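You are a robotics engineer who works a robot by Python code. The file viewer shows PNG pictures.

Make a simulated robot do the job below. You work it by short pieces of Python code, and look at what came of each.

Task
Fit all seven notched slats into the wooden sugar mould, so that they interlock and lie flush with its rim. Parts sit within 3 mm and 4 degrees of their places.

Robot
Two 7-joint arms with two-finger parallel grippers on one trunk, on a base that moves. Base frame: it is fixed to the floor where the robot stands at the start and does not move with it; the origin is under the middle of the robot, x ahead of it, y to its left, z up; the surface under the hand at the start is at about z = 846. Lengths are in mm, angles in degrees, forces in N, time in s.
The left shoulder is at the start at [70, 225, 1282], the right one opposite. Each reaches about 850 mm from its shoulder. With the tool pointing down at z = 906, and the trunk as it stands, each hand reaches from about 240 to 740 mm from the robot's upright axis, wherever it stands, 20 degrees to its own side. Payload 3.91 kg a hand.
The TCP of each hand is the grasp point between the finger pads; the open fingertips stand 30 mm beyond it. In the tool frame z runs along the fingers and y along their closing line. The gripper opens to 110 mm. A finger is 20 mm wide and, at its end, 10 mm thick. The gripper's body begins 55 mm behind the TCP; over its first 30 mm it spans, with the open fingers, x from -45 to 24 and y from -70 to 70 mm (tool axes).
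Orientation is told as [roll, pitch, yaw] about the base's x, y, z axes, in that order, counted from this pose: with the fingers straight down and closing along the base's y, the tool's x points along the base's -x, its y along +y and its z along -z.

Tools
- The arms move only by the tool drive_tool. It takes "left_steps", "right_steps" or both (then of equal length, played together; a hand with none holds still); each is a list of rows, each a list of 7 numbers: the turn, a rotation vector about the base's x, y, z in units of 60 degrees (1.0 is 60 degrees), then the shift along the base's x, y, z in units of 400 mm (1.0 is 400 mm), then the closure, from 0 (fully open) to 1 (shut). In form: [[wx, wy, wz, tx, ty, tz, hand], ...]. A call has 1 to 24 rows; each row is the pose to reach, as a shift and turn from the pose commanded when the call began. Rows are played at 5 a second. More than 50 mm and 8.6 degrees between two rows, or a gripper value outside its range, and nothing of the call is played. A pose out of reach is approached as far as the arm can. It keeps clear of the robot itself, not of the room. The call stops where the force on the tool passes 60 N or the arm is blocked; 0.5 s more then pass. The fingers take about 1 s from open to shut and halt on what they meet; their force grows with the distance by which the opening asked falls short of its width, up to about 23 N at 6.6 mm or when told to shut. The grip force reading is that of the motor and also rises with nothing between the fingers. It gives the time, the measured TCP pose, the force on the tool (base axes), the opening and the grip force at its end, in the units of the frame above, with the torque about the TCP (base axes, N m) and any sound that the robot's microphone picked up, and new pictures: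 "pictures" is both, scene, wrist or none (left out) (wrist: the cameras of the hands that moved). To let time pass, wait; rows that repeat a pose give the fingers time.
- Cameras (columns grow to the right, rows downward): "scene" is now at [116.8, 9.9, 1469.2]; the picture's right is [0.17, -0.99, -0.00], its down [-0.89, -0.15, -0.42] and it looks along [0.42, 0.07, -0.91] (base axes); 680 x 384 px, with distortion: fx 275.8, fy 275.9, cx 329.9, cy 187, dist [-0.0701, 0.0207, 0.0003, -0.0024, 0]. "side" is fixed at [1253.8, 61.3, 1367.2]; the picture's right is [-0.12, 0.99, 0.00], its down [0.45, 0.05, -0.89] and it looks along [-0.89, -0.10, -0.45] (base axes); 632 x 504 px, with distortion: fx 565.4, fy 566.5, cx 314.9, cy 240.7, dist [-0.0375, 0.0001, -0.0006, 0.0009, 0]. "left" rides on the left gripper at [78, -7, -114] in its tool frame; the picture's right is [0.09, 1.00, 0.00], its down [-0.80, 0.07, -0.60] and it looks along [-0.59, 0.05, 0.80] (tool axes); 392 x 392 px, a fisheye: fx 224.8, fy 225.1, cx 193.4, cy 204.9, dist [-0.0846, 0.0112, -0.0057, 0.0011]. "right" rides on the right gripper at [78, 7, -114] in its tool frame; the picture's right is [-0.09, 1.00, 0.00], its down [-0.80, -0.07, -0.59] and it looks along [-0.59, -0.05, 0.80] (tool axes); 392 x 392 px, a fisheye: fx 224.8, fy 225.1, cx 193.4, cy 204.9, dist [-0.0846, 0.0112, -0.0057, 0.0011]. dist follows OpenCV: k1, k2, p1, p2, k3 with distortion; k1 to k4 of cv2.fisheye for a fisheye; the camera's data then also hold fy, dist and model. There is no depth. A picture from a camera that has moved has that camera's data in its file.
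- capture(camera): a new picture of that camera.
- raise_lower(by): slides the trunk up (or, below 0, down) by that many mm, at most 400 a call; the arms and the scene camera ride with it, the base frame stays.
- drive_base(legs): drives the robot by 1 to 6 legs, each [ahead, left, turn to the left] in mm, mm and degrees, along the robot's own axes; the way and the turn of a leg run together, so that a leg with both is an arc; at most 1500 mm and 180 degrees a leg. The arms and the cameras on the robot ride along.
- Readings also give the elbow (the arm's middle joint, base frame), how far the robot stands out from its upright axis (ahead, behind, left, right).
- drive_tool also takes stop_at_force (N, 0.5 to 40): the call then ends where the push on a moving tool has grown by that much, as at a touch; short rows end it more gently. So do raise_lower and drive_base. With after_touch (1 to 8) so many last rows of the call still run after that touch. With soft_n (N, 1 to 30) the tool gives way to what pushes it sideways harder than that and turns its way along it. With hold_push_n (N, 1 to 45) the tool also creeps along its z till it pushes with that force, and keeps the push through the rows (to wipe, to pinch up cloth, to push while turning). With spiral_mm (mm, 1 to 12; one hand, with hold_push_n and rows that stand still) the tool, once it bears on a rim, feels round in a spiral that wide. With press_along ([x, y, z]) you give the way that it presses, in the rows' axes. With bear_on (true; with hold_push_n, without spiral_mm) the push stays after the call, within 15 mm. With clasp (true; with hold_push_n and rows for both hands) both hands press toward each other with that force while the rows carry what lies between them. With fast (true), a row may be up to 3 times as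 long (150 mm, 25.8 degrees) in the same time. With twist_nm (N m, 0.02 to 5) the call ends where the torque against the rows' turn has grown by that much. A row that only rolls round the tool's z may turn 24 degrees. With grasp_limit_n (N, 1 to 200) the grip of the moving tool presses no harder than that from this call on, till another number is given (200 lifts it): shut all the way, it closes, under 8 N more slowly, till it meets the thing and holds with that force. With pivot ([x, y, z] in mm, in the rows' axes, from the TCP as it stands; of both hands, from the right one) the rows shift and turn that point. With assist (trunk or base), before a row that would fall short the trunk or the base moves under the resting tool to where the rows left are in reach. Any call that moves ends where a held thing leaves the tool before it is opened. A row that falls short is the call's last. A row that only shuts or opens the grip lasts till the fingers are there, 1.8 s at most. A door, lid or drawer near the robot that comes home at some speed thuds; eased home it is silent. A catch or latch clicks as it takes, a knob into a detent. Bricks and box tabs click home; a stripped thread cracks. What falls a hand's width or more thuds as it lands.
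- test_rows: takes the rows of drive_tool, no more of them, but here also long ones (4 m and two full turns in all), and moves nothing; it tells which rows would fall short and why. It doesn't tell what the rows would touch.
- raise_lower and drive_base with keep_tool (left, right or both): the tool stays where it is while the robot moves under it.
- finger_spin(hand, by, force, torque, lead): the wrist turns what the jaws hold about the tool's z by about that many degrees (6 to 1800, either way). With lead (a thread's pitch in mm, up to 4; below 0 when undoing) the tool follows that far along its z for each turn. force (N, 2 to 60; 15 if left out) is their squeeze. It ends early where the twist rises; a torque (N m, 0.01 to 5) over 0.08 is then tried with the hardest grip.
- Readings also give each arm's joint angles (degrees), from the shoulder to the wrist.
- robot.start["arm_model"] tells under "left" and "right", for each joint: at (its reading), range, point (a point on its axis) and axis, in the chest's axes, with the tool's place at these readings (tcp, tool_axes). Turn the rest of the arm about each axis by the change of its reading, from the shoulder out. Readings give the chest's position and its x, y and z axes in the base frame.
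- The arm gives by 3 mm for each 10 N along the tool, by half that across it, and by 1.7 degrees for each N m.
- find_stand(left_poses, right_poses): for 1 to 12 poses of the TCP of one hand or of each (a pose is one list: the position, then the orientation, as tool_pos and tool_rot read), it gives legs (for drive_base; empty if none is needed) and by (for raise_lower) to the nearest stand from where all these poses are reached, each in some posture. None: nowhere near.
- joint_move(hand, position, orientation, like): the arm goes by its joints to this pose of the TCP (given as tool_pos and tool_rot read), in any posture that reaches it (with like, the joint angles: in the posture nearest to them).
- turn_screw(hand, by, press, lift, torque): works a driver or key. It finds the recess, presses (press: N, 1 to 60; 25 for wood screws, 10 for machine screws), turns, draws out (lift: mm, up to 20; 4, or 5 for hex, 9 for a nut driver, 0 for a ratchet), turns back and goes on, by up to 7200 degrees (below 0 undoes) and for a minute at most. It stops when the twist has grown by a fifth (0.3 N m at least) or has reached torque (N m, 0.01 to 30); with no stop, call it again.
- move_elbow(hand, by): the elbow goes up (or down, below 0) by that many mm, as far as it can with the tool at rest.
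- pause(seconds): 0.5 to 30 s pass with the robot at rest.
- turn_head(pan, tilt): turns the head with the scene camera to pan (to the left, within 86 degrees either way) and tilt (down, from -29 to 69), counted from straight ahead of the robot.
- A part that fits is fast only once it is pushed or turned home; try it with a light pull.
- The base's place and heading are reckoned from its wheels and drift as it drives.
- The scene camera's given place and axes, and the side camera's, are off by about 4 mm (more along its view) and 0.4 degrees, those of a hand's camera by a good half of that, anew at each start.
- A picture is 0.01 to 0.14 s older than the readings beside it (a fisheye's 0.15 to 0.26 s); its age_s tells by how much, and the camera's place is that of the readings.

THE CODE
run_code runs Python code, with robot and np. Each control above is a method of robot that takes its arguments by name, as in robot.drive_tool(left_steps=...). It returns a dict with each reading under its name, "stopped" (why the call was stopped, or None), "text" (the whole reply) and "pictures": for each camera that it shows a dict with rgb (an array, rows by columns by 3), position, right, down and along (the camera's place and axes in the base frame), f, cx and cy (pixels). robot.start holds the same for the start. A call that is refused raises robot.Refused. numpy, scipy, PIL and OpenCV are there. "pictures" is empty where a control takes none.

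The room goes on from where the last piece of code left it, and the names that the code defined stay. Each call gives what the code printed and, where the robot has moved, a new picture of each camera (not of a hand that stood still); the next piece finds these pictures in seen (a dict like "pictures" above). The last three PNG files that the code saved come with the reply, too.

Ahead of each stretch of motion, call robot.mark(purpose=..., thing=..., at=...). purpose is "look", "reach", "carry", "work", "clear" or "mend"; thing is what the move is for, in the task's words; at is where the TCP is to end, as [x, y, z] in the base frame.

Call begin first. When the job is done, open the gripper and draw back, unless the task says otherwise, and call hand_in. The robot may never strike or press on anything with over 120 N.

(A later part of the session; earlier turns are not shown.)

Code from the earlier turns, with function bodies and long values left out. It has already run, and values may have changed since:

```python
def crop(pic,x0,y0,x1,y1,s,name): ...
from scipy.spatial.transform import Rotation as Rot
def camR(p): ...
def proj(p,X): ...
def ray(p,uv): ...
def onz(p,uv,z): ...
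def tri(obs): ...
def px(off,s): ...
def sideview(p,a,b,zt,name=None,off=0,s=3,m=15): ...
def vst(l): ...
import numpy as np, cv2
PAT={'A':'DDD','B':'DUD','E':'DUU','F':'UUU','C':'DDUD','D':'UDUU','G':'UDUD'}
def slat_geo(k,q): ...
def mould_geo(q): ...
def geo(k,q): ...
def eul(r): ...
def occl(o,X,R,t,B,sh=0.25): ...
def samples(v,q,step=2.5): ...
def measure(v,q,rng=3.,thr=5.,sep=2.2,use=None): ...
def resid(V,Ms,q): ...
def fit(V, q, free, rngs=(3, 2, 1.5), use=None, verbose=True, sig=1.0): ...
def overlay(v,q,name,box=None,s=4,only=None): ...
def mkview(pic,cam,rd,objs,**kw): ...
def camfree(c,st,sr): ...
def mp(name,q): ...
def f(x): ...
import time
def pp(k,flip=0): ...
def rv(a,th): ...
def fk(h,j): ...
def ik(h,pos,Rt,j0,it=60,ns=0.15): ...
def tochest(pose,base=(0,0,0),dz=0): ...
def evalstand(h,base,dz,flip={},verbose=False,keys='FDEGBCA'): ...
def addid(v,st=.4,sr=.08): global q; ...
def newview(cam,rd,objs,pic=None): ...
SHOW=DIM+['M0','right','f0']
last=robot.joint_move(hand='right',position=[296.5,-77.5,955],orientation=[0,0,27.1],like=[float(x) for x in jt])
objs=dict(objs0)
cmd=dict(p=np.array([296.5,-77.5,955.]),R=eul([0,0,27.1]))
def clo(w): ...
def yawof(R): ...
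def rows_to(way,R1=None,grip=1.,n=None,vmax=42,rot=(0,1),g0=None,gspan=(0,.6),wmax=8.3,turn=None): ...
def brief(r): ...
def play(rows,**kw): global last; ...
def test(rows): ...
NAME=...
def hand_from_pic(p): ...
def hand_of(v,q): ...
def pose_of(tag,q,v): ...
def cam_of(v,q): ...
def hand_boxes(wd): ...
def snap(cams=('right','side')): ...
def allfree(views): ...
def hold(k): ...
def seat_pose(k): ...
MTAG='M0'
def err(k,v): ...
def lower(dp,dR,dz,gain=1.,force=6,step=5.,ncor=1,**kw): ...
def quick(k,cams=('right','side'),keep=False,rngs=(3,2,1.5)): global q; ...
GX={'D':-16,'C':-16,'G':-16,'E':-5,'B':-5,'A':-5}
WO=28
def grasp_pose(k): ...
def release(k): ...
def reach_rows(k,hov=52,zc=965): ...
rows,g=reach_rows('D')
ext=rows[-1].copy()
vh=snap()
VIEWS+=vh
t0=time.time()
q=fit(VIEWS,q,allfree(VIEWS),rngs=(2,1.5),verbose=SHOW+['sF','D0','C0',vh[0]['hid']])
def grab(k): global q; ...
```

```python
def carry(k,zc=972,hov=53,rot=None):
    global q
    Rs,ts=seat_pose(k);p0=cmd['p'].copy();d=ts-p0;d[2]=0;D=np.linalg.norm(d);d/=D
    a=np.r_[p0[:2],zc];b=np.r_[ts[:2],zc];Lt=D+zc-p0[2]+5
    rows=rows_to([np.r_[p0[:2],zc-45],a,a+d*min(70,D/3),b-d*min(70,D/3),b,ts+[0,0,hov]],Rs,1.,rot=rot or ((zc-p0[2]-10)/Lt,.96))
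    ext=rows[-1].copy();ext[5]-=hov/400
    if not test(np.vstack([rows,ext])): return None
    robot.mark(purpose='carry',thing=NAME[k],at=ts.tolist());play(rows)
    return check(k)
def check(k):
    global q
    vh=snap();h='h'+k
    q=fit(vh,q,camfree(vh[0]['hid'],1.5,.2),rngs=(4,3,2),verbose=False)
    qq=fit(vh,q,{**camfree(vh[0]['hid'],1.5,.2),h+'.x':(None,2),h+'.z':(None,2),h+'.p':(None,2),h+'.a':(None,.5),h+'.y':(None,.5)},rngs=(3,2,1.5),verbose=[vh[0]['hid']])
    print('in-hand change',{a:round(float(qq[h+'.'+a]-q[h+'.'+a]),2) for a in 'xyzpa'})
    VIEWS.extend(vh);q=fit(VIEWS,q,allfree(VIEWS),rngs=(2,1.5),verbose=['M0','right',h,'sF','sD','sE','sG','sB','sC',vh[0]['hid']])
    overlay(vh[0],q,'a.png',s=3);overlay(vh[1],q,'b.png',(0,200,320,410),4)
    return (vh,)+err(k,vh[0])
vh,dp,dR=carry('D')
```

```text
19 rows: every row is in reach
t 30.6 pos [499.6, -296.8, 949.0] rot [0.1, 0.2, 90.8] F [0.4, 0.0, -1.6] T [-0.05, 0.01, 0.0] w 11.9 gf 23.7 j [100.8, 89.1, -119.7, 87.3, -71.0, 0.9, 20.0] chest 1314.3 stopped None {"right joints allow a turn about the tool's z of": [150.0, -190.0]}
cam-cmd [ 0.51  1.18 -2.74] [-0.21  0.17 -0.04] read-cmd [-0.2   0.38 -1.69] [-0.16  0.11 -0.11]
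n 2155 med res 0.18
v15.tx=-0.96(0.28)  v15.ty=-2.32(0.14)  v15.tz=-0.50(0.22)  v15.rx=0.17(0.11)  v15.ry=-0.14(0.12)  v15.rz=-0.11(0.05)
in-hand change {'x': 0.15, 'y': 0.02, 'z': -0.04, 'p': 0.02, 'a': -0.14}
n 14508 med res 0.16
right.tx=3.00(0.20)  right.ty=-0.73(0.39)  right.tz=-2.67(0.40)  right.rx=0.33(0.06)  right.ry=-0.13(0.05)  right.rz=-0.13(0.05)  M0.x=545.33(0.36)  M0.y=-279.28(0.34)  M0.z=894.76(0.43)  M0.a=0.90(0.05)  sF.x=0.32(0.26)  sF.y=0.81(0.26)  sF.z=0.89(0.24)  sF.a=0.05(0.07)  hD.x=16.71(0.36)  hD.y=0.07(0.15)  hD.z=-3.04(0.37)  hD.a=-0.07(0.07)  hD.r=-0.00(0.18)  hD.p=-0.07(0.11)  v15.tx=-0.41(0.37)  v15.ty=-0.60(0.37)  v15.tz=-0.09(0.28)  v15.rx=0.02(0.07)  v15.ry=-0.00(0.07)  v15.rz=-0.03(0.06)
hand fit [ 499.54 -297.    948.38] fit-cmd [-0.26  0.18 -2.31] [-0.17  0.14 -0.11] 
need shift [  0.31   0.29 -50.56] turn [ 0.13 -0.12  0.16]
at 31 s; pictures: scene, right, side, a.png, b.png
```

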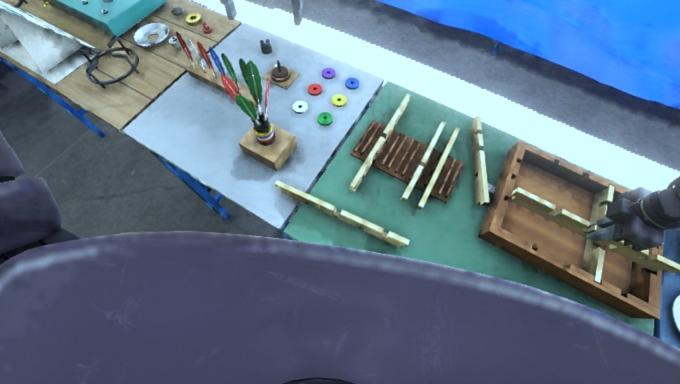

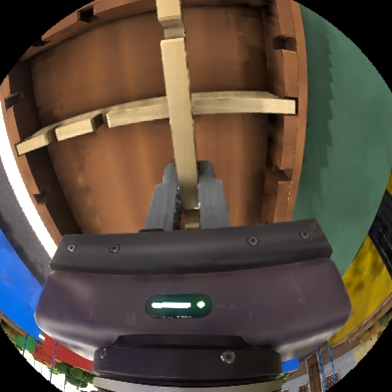

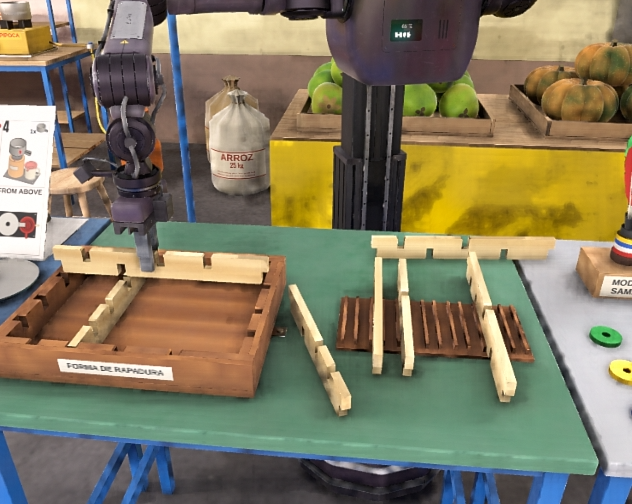

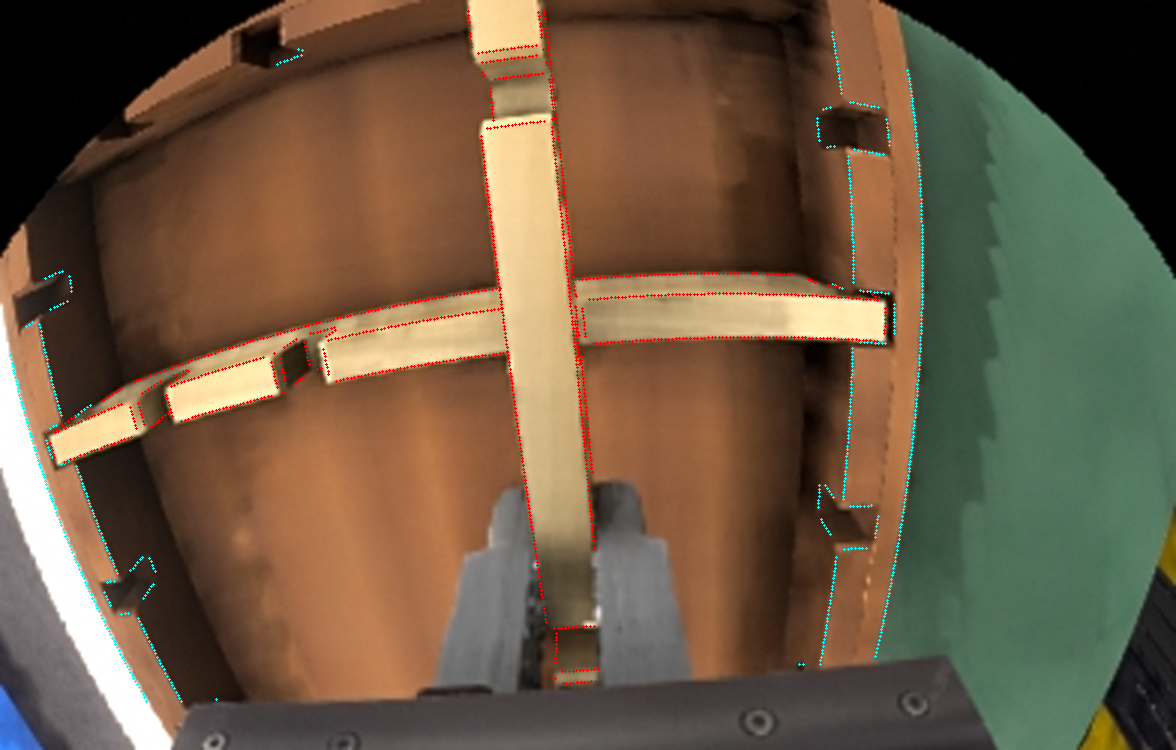

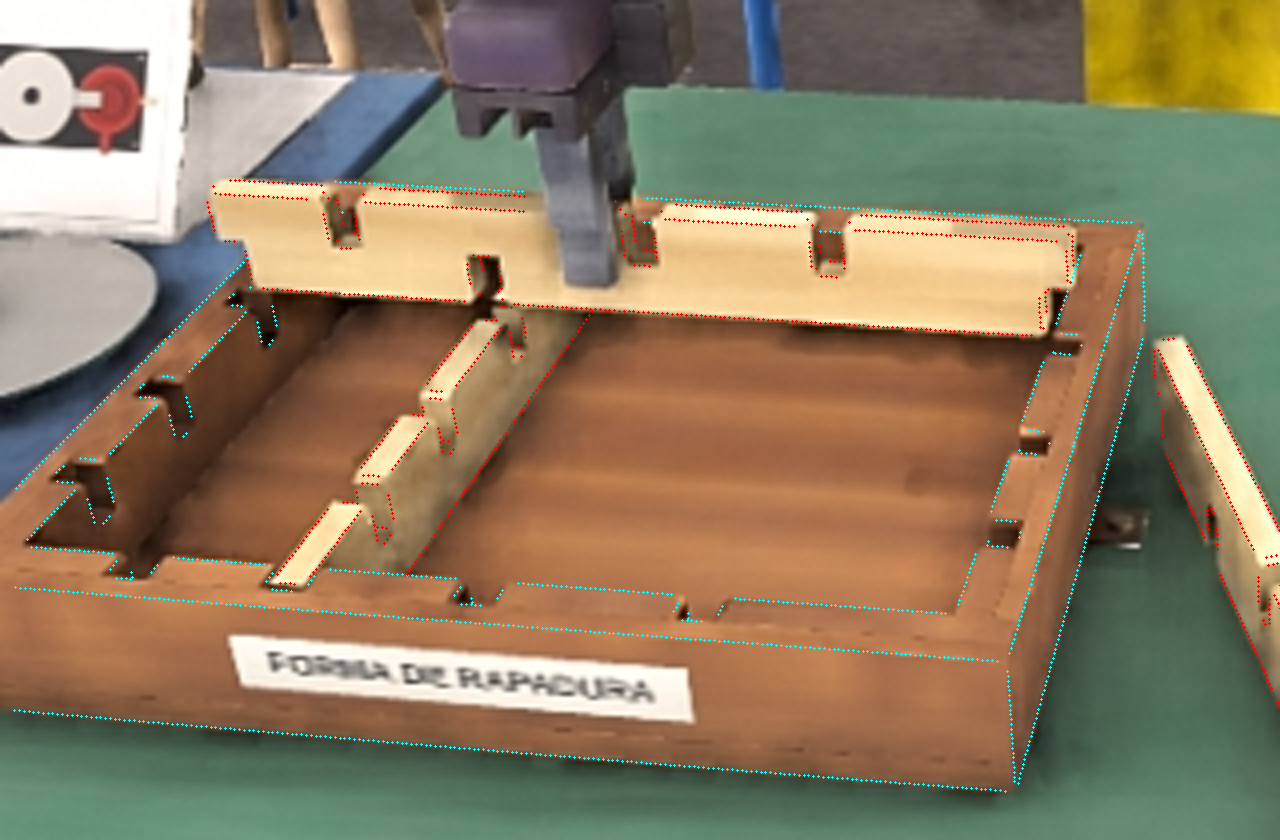

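```python
lower(dp+[0,.4,0],dR,dp[2]+25,gain=.6)
vh,dp,dR=quick('D')
```

```text
t 32.3 pos [500.7, -296.1, 922.9] rot [-0.1, 0.0, 90.8] F [1.3, -0.2, -0.5] T [-0.04, 0.05, 0.01] w 11.9 gf 22.8 j [97.0, 87.2, -121.6, 85.6, -65.1, 2.2, 20.4] chest 1314.3 stopped None {"right joints allow a turn about the tool's z of": [150.0, -190.0]}
cam-cmd [-0.31  0.74 -2.97] [-0.01 -0.04  0.01] read-cmd [ 0.72  0.67 -2.22] [-0.04 -0.01 -0.21]
in-hand change {'x': np.float64(-0.16), 'y': np.float64(0.07), 'z': np.float64(0.27), 'p': np.float64(-0.11), 'a': np.float64(0.05)}
hand fit [ 500.75 -294.88  922.82] fit-cmd [ 0.77  1.89 -2.3 ] [ 0.11  0.03 -0.06] 
need shift [ -0.9   -1.83 -25.  ] turn [-0.22  0.06  0.02]
at 32 s; pictures: scene, right, side
```

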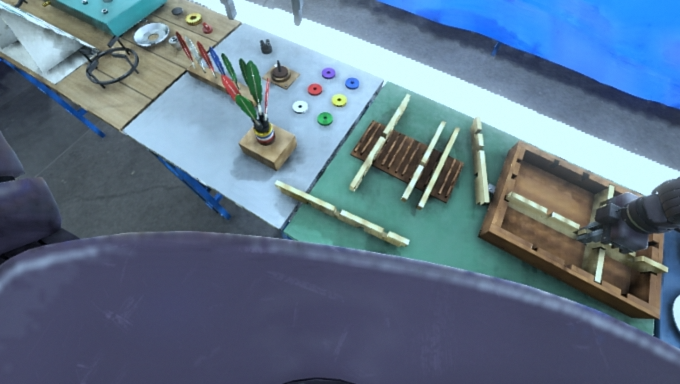

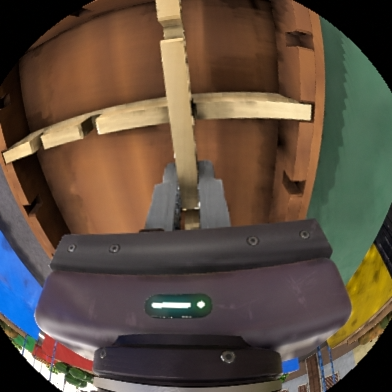

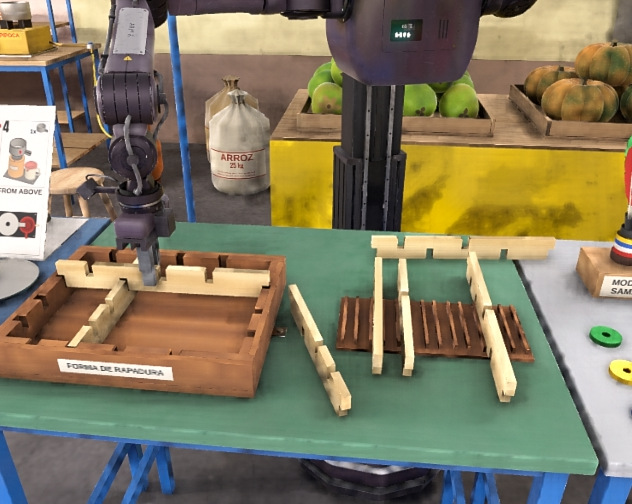

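```python
lower(dp+[0,.5,0],dR,dp[2]-2.5,gain=.8,force=8,step=3.5)
vh,dp,dR=quick('D')
crop(vh[1]['pic'],0,200,300,410,4,'b.png');
```

```text
t 34.8 pos [498.5, -297.7, 898.1] rot [-0.1, 0.1, 90.8] F [0.7, 0.7, 1.0] T [-0.11, 0.05, 0.01] w 11.9 gf 23.2 j [93.1, 85.0, -123.1, 83.7, -59.9, 3.3, 21.2] chest 1314.3 stopped stopped in row 8 (right hand): the force on the tool changed by as much as was asked; the commanded pose now lies on the row's line, as far along as the tool got {"right joints allow a turn about the tool's z of": [150.0, -190.0], 'stopped in row 8 (right hand)': "the force on the tool changed by as much as was asked; the commanded pose now lies on the row's line, as far along as the tool got"}
cam-cmd [ 0.36  1.42 -1.88] [0.11 0.05 0.12] read-cmd [0. 0. 0.] [0. 0. 0.]
in-hand change {'x': np.float64(-0.25), 'y': np.float64(0.04), 'z': np.float64(0.33), 'p': np.float64(-0.03), 'a': np.float64(0.05)}
hand fit [ 499.81 -295.76  897.97] fit-cmd [ 1.31  1.94 -0.13] [0.11 0.1  0.01] 
need shift [ 0.04 -0.95 -0.15] turn [-0.09 -0.    0.16]
at 35 s; pictures: scene, right, side, b.png
```

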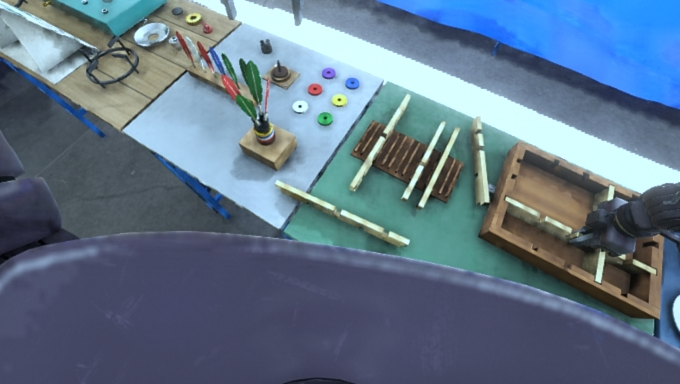

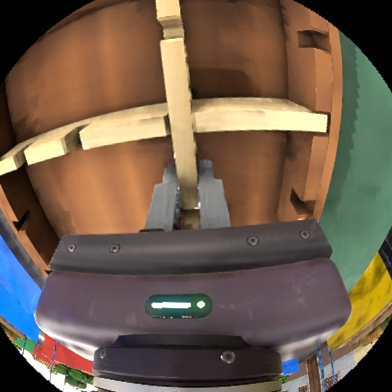

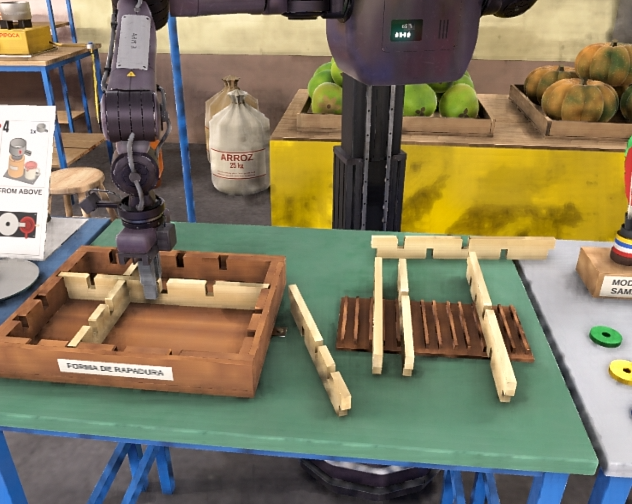

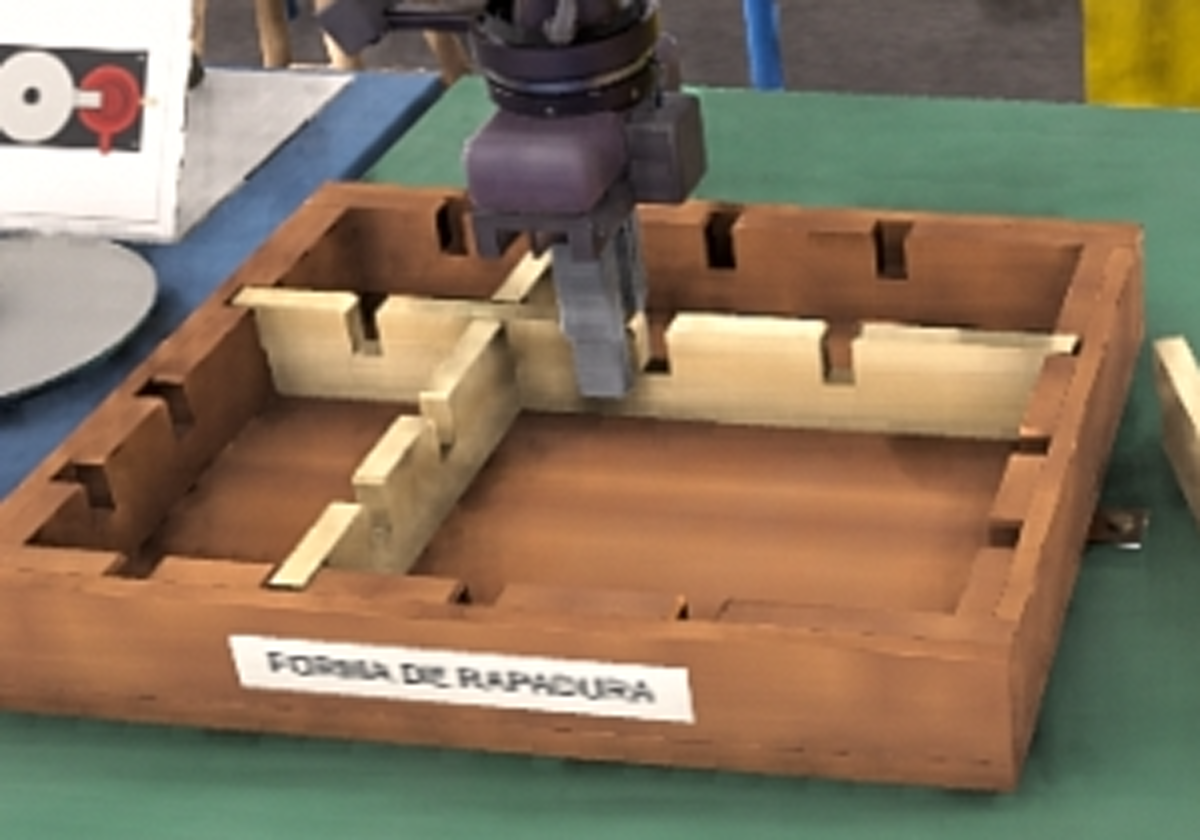

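```python
cmd['R']=Rot.from_rotvec([-.1,-.02,.11],degrees=True).as_matrix()@VIEWS[-1]['cmd'][0];cmd['p']=np.array([499.3,-297.8,897.5])
def play(rows,**kw):
    global last
    rows=np.array(rows,float)
    while len(rows):
        m=len(rows) if len(rows)<=24 else (len(rows)+1)//2
        last=robot.drive_tool(right_steps=rows[:m].tolist(),**kw);brief(last)
        e=rows[m-1].copy()
        if last['stopped']:
            rr=np.vstack([np.zeros(7),rows[:m]]);s=np.linspace(0,m,m*40+1);ri_=np.stack([np.interp(s,np.arange(m+1),rr[:,i]) for i in range(7)],1)
            e=ri_[np.linalg.norm(cmd['p']+ri_[:,3:6]*400-last['right_tool_pos'],axis=1).argmin()]
        cmd['p']=cmd['p']+e[3:6]*400;cmd['R']=Rot.from_rotvec(np.radians(e[:3]*60)).as_matrix()@cmd['R']
        if last['stopped']: return last
        rows=rows[m:];rows[:,:6]-=e[:6]
    return last
def brief(r): print('t',r['time'],'pos',r['right_tool_pos'],'rot',r['right_tool_rot'],'F',r['right_force'],'T',r['right_wrist_torque'],'w',r['right_width'],'gf',r['right_finger_force'],'j',r['right_joint angles'],'chest',r['chest position'][2],'stopped',r['stopped'],{k:v for k,v in r.items() if k not in robot.start and 'allow' not in k and 'stopped' not in k})
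def look_pick(k):
    global q
    vh=snap();tag=objs[k]
    q=fit(vh,q,camfree(vh[0]['hid'],1.5,.2),rngs=(4,3,2),verbose=False)
    qq=fit(vh,q,{t+'.'+a:(None,5) for t in objs.values() if t[0] not in '@h' for a in 'xya'},rngs=(4,3,2),verbose=['zz'])
    print('moved',{t:np.round([qq[t+'.'+a]-q[t+'.'+a] for a in 'xya'],1).tolist() for t in objs.values() if t[0] not in '@h'})
    Rh,th=hand_of(vh[0],q);print('fit-cmd',th-cmd['p'],Rot.from_matrix(Rh@cmd['R'].T).as_rotvec(degrees=True))
    overlay(vh[0],q,'a.png',s=3);return vh
rows,g=reach_rows('E',zc=958,hov=55)
ext=rows[-1].copy();ext[5]-=55/400
if test(np.vstack([rows,ext])):
    release('D')
    robot.mark(purpose='reach',thing=NAME['E'],at=g.tolist());play(rows);vh=look_pick('E')
```

```text
13 rows: every row is in reach
t 35.4 pos [498.5, -298.2, 897.7] rot [0.0, 0.1, 90.8] F [0.5, -0.2, -0.3] T [-0.01, -0.01, 0.0] w 27.6 gf 0.1 j [93.1, 84.9, -123.1, 83.6, -59.9, 3.4, 21.1] chest 1314.3 stopped None {'left_mean force': [-0.05, -0.21, 0.45], 'right_mean force': [-0.08, 0.35, 0.42]}
t 38.2 pos [588.0, -17.4, 940.9] rot [0.1, 0.1, 22.7] F [-0.2, 0.2, 1.2] T [-0.05, 0.03, 0.02] w 27.6 gf 0.0 j [87.7, 45.3, -108.1, 70.8, -70.7, 4.8, 116.4] chest 1314.8 stopped None {}
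cam-cmd [-1.32  2.    0.53] [0.02 0.09 0.02] read-cmd [-1.9   1.88  0.14] [ 0.05  0.13 -0.19]
n 2392 med res 0.18

moved {'M0': [-0.1, -0.0, -0.0], 'A0': [-0.1, -0.1, -0.1], 'B0': [-0.4, -0.0, 0.0], 'C0': [-0.3, -0.0, 0.0], 'E0': [0.2, -0.0, -0.0], 'G0': [0.2, 0.1, 0.2]}
fit-cmd [-1.11  1.33  0.78] [ 0.    0.29 -0.16]
at 38 s; pictures: scene, right, side, a.png
```

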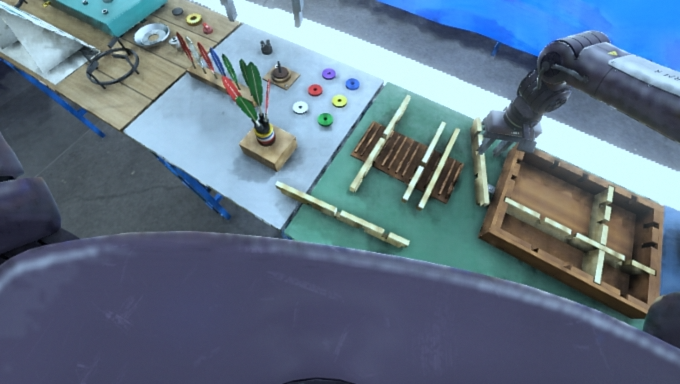

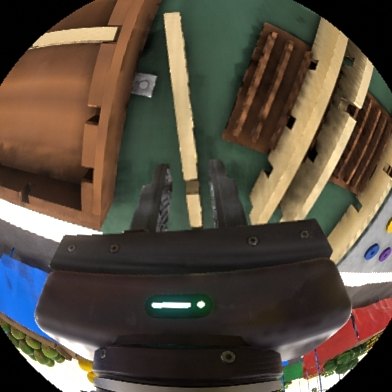

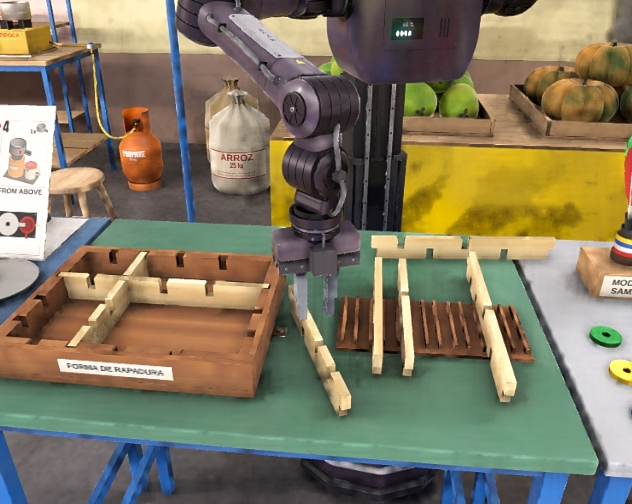

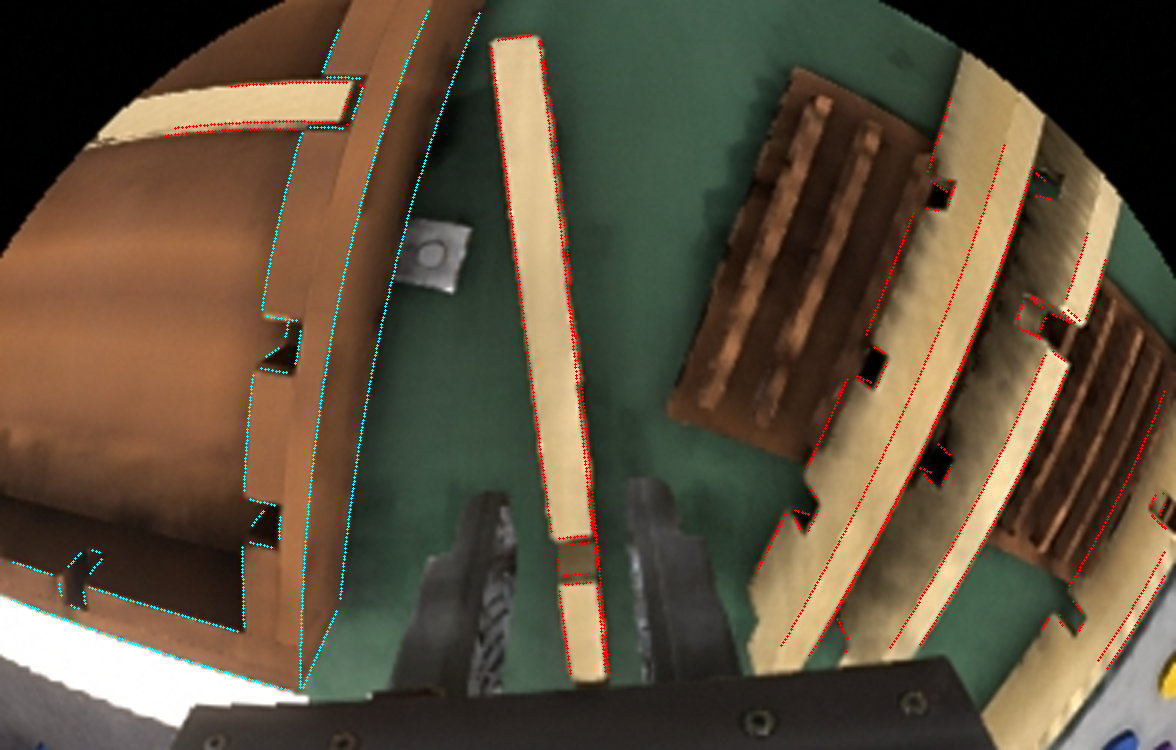

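```python
VIEWS.append(vh[0])
def clearance(k,rows):
    h='h'+k;Rl=eul([q[h+'.r'],q[h+'.p'],q[h+'.a']]);tl=np.array([q[h+'.x'],q[h+'.y'],q[h+'.z']])
    L=(q['Ls'] if len(PAT[k])==3 else q['Ll'])/2
    X=np.array([(x,y,-q['H']) for x in np.linspace(-L+11,L-11,30) for y in(-6,6)]+[(x,y,-21) for x in(-L,L) for y in(-6,6)])@Rl.T+tl
    rr=np.vstack([np.zeros((2,7)),rows,rows[-1]]);s=np.linspace(0,len(rr)-1,(len(rr)-1)*8+1);ri_=np.stack([np.convolve(np.interp(s,np.arange(len(rr)),rr[:,i]),np.ones(9)/9,'valid') for i in range(7)],1)
    out={}
    for k2,tag in objs.items():
        if k2==k: continue
        B=geo(k2,q)[1];R,t=pose_of(tag,q,None);m=1e9
        for e in ri_:
            W=(X@(Rot.from_rotvec(np.radians(e[:3]*60)).as_matrix()@cmd['R']).T+cmd['p']+e[3:6]*400-t)@R
            m=min(m,np.linalg.norm(np.maximum(0,np.maximum(B[None,:,0]-W[:,None],W[:,None]-B[None,:,1])),axis=2).min())
        out[k2]=round(float(m),1)
    print('clearance',out);return min(out.values())
def carry(k,zc=972,hov=53,rot=None):
    Rs,ts=seat_pose(k);p0=cmd['p'].copy();d=ts-p0;d[2]=0;D=np.linalg.norm(d);d/=D
    a=np.r_[p0[:2],zc];b=np.r_[ts[:2],zc];Lt=D+zc-p0[2]+5
    rows=rows_to([np.r_[p0[:2],zc-45],a,a+d*min(70,D/3),b-d*min(70,D/3),b,ts+[0,0,hov]],Rs,1.,rot=rot or ((zc-p0[2]-10)/Lt,.96))
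    ext=rows[-1].copy();ext[5]-=hov/400
    assert clearance(k,rows)>6 and test(np.vstack([rows,ext]))
    robot.mark(purpose='carry',thing=NAME[k],at=ts.tolist());play(rows)
    return check(k)
grab('E')
assert 10<last['right_width']<13
vh,dp,dR=carry('E',zc=978)
```

```text
t 40.6 pos [590.3, -19.7, 885.4] rot [0.2, 0.2, 22.9] F [-0.6, 1.2, 0.5] T [0.01, -0.04, 0.02] w 11.4 gf 23.4 j [80.9, 41.9, -108.5, 64.1, -64.7, 4.3, 114.0] chest 1314.8 stopped None {}
cam-cmd [-0.63  0.2  -2.54] [0.17 0.35 0.01] read-cmd [ 0.4  -0.42 -0.36] [0.11 0.26 0.01]
n 16024 med res 0.16
hE.x=5.25(0.52)  hE.y=0.03(0.14)  hE.z=-2.94(0.44)  hE.a=-0.05(0.07)  hE.r=-0.00(0.20)  hE.p=-0.07(0.29)
[-0.32  0.75 -1.06]
clearance {'M': 9.6, 'A': 53.6, 'B': 92.3, 'C': 198.1, 'D': 9.3, 'F': 130.8, 'G': 220.6}
10 rows: every row is in reach
t 42.9 pos [536.2, -200.5, 949.8] rot [0.0, 0.1, 0.6] F [-0.2, 0.9, -1.2] T [-0.03, 0.0, 0.01] w 11.4 gf 23.2 j [90.8, 75.4, -110.2, 86.5, -70.5, 1.2, 123.0] chest 1317.2 stopped None {}
cam-cmd [-1.43 -0.83 -0.52] [-0.04 -0.06 -0.08] read-cmd [-2.68 -1.5  -0.8 ] [-0.    0.03 -0.33]
n 2510 med res 0.18
v20.tx=-0.91(0.11)  v20.ty=0.14(0.15)  v20.tz=0.07(0.11)  v20.rx=-0.07(0.05)  v20.ry=-0.03(0.08)  v20.rz=0.02(0.03)
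in-hand change {'x': -0.02, 'y': -0.0, 'z': 0.21, 'p': -0.18, 'a': 0.0}
n 18523 med res 0.16
right.tx=3.02(0.16)  right.ty=-0.97(0.33)  right.tz=-2.80(0.35)  right.rx=0.32(0.05)  right.ry=-0.11(0.04)  right.rz=-0.11(0.04)  M0.x=545.45(0.32)  M0.y=-279.35(0.28)  M0.z=894.57(0.37)  M0.a=0.89(0.04)  sF.x=0.20(0.23)  sF.y=0.49(0.25)  sF.z=0.72(0.21)  sF.a=0.09(0.06)  sD.x=-0.49(0.19)  sD.y=-0.38(0.25)  sD.z=0.01(0.19)  sD.a=0.08(0.05)  hE.x=5.13(0.40)  hE.y=0.02(0.13)  hE.z=-2.90(0.37)  hE.a=-0.04(0.06)  hE.r=0.02(0.19)  hE.p=-0.10(0.23)  v20.tx=-0.81(0.24)  v20.ty=-0.03(0.26)  v20.tz=0.15(0.21)  v20.rx=-0.03(0.05)  v20.ry=0.00(0.06)  v20.rz=-0.01(0.05)
hand fit [ 536.01 -200.2   950.09] fit-cmd [-2.87 -1.2  -0.5 ] [-0.05 -0.01 -0.21] 
need shift [  3.06   1.12 -52.62] turn [0.03 0.04 0.22]
at 43 s; pictures: scene, right, side, a.png, b.png
```

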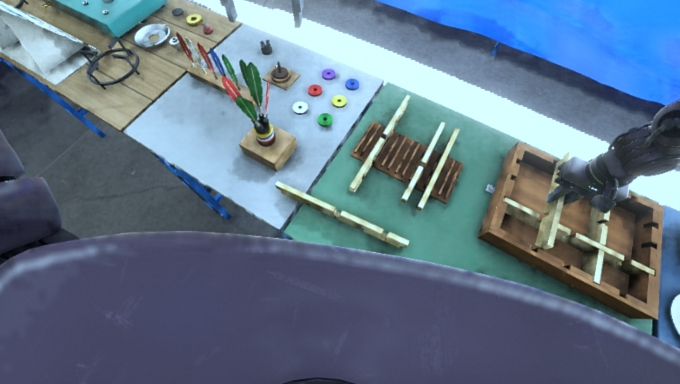

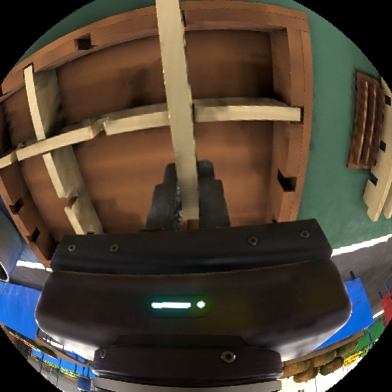

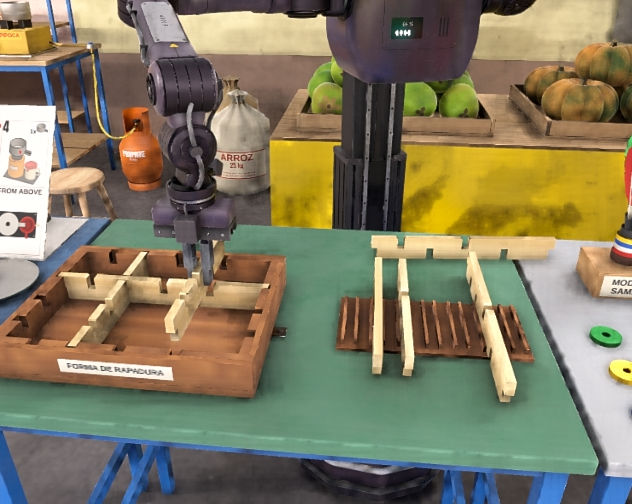

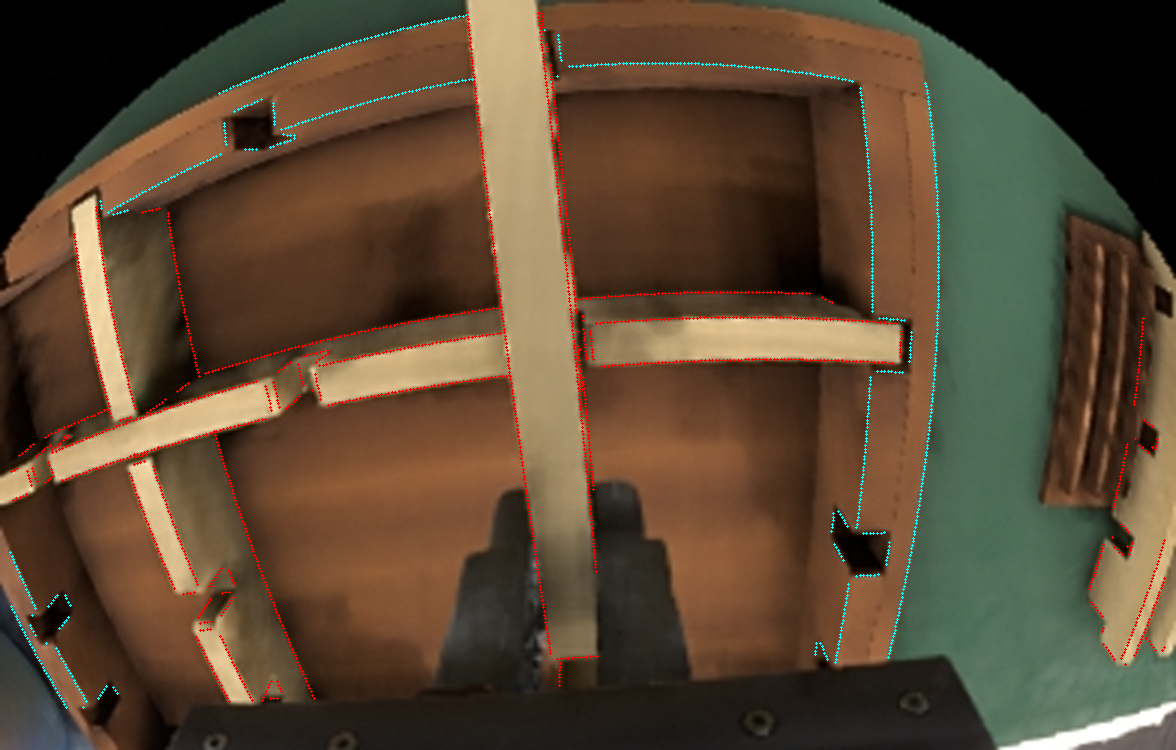

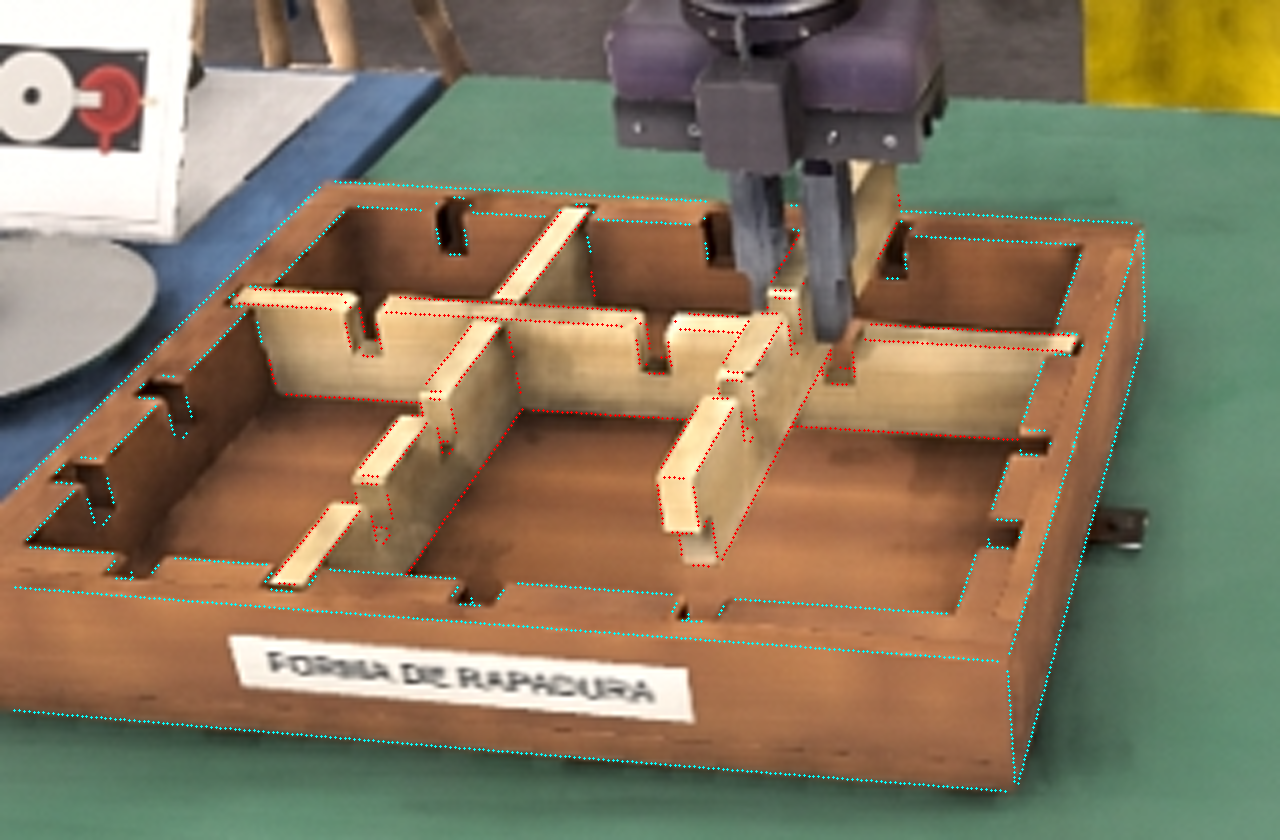

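```python
lower([1.5/.6,-.1/.6],dR,dp[2]+27,gain=.6)
vh,dp,dR=quick('E')
```

```text
t 44.5 pos [540.7, -198.5, 925.5] rot [0.0, 0.1, 1.2] F [-1.0, -0.5, -2.1] T [0.0, 0.04, 0.01] w 11.4 gf 22.8 j [87.3, 72.9, -110.9, 83.4, -66.5, 1.8, 122.2] chest 1317.2 stopped None {}
cam-cmd [-0.27  2.03 -0.6 ] [0.12 0.06 0.24] read-cmd [0.32 0.6  0.52] [-0.02  0.    0.14]
in-hand change {'x': np.float64(0.22), 'y': np.float64(-0.0), 'z': np.float64(0.14), 'p': np.float64(-0.03), 'a': np.float64(0.0)}
hand fit [ 540.44 -197.99  925.43] fit-cmd [0.06 1.11 0.45] [-0.01  0.    0.29] 
need shift [ -1.36  -1.08 -27.96] turn [-0.03  0.   -0.41]
at 45 s; pictures: scene, right, side
```

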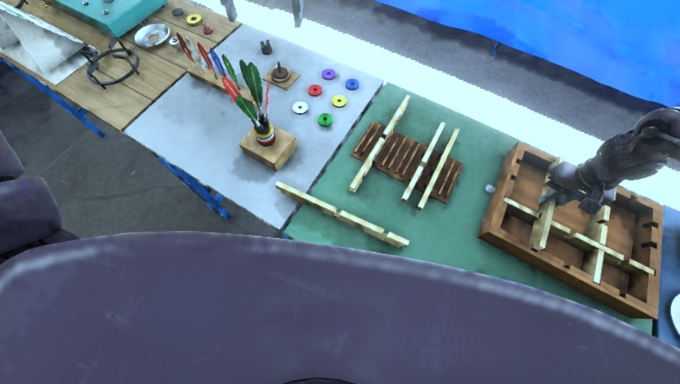

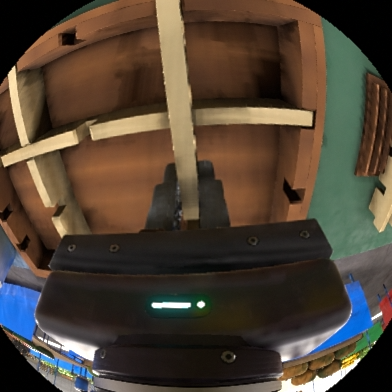

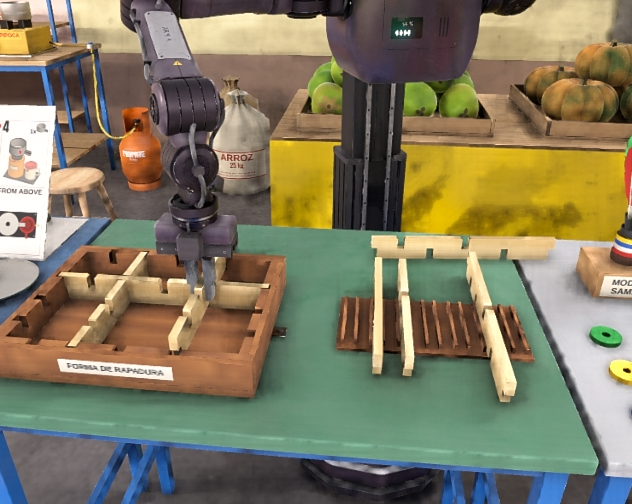

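```python
lower([-1.65/.7,-1.1/.7],dR,dp[2]-2.5,gain=.7,force=8,step=3.5)
vh,dp,dR=quick('E')
crop(vh[1]['pic'],0,200,300,410,3,'b.png');
```

```text
t 46.7 pos [538.7, -199.9, 897.4] rot [0.1, 0.2, 0.7] F [0.4, 1.4, 3.9] T [0.0, 0.13, 0.06] w 11.4 gf 23.3 j [83.1, 71.0, -111.4, 80.6, -62.1, 2.3, 122.2] chest 1318.4 stopped None {}
cam-cmd [0.33 0.28 2.28] [0.1  0.12 0.11] read-cmd [-0.03  0.3   2.88] [ 0.1   0.1  -0.07]
in-hand change {'x': np.float64(-0.31), 'y': np.float64(0.05), 'z': np.float64(0.41), 'p': np.float64(-0.13), 'a': np.float64(0.08)}
hand fit [ 538.49 -199.79  896.97] fit-cmd [-0.24  0.41  2.44] [0.11 0.05 0.12] 
need shift [0.59 0.72 0.51] turn [-0.13 -0.05  0.04]
at 47 s; pictures: scene, right, side, b.png
```

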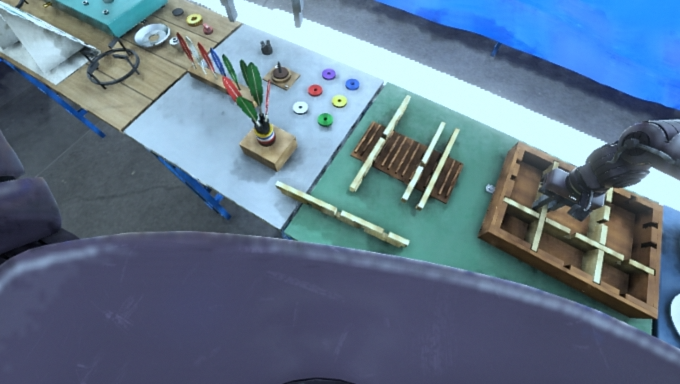

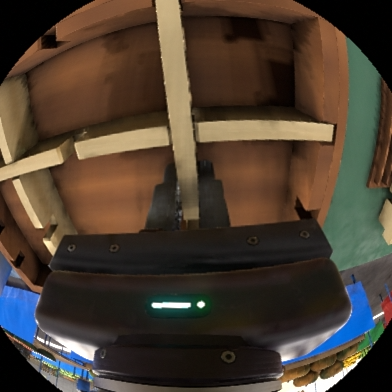

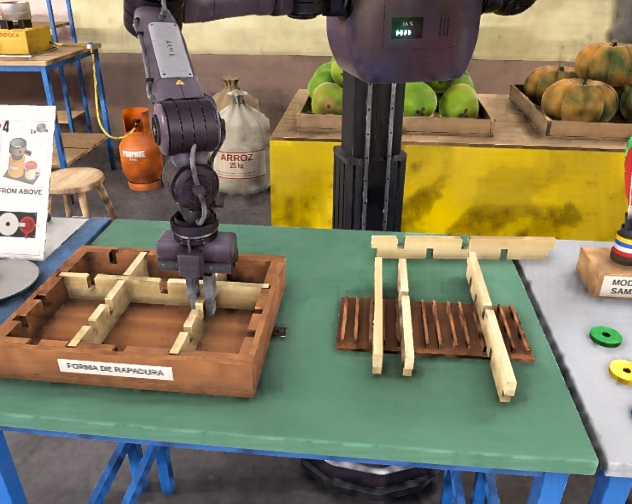

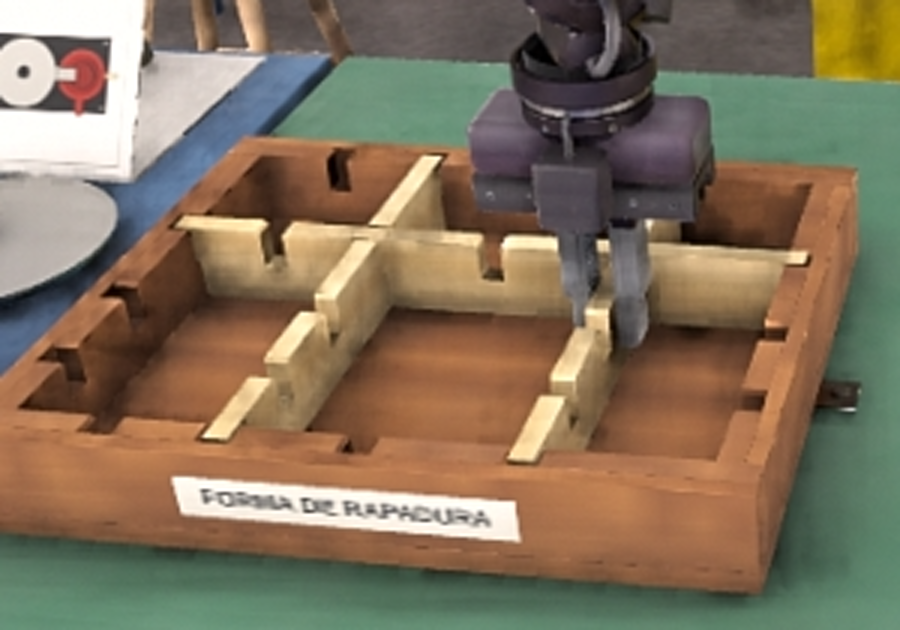

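```python
def nxt(prev,k,zc=958,hov=55,rowsfn=None):
    cmd['p'][2]=last['right_tool_pos'][2]-.4
    rows,g=(rowsfn or reach_rows)(k,zc=zc,hov=hov)
    ext=rows[-1].copy();ext[5]-=hov/400
    assert test(np.vstack([rows,ext]))
    release(prev)
    robot.mark(purpose='reach',thing=NAME[k],at=g.tolist());play(rows);return look_pick(k)
vh=nxt('E','G')
```

```text
17 rows: every row is in reach
t 48.2 pos [538.8, -200.3, 897.0] rot [0.1, 0.3, 0.7] F [-0.2, 0.6, -0.2] T [0.02, 0.0, -0.02] w 27.6 gf 0.0 j [83.1, 71.2, -111.3, 80.9, -62.2, 2.1, 122.3] chest 1317.7 stopped None {'left_mean force': [-0.15, 0.11, 0.08], 'right_mean force': [-0.02, -0.03, -0.11]}
t 52.1 pos [255.9, 214.8, 937.3] rot [0.0, 0.1, 95.9] F [0.9, -0.7, -1.1] T [0.01, -0.02, -0.01] w 27.6 gf 0.1 j [90.1, 9.3, -112.7, 108.2, -68.4, -7.0, 114.3] chest 1316.2 stopped None {}
cam-cmd [-2.18  1.79 -2.55] [-0.1   0.06 -0.08] read-cmd [-2.97  0.71 -3.23] [-0.1  -0.01  0.01]
n 1890 med res 0.18

moved {'M0': [-0.1, -0.2, -0.0], 'A0': [0.2, 0.1, 0.1], 'B0': [0.2, 0.1, -0.0], 'C0': [0.3, -0.0, 0.0], 'G0': [0.0, -0.1, -0.0]}
fit-cmd [-1.56  0.44 -3.11] [-0.06  0.05 -0.04]
at 52 s; pictures: scene, right, side, a.png
```

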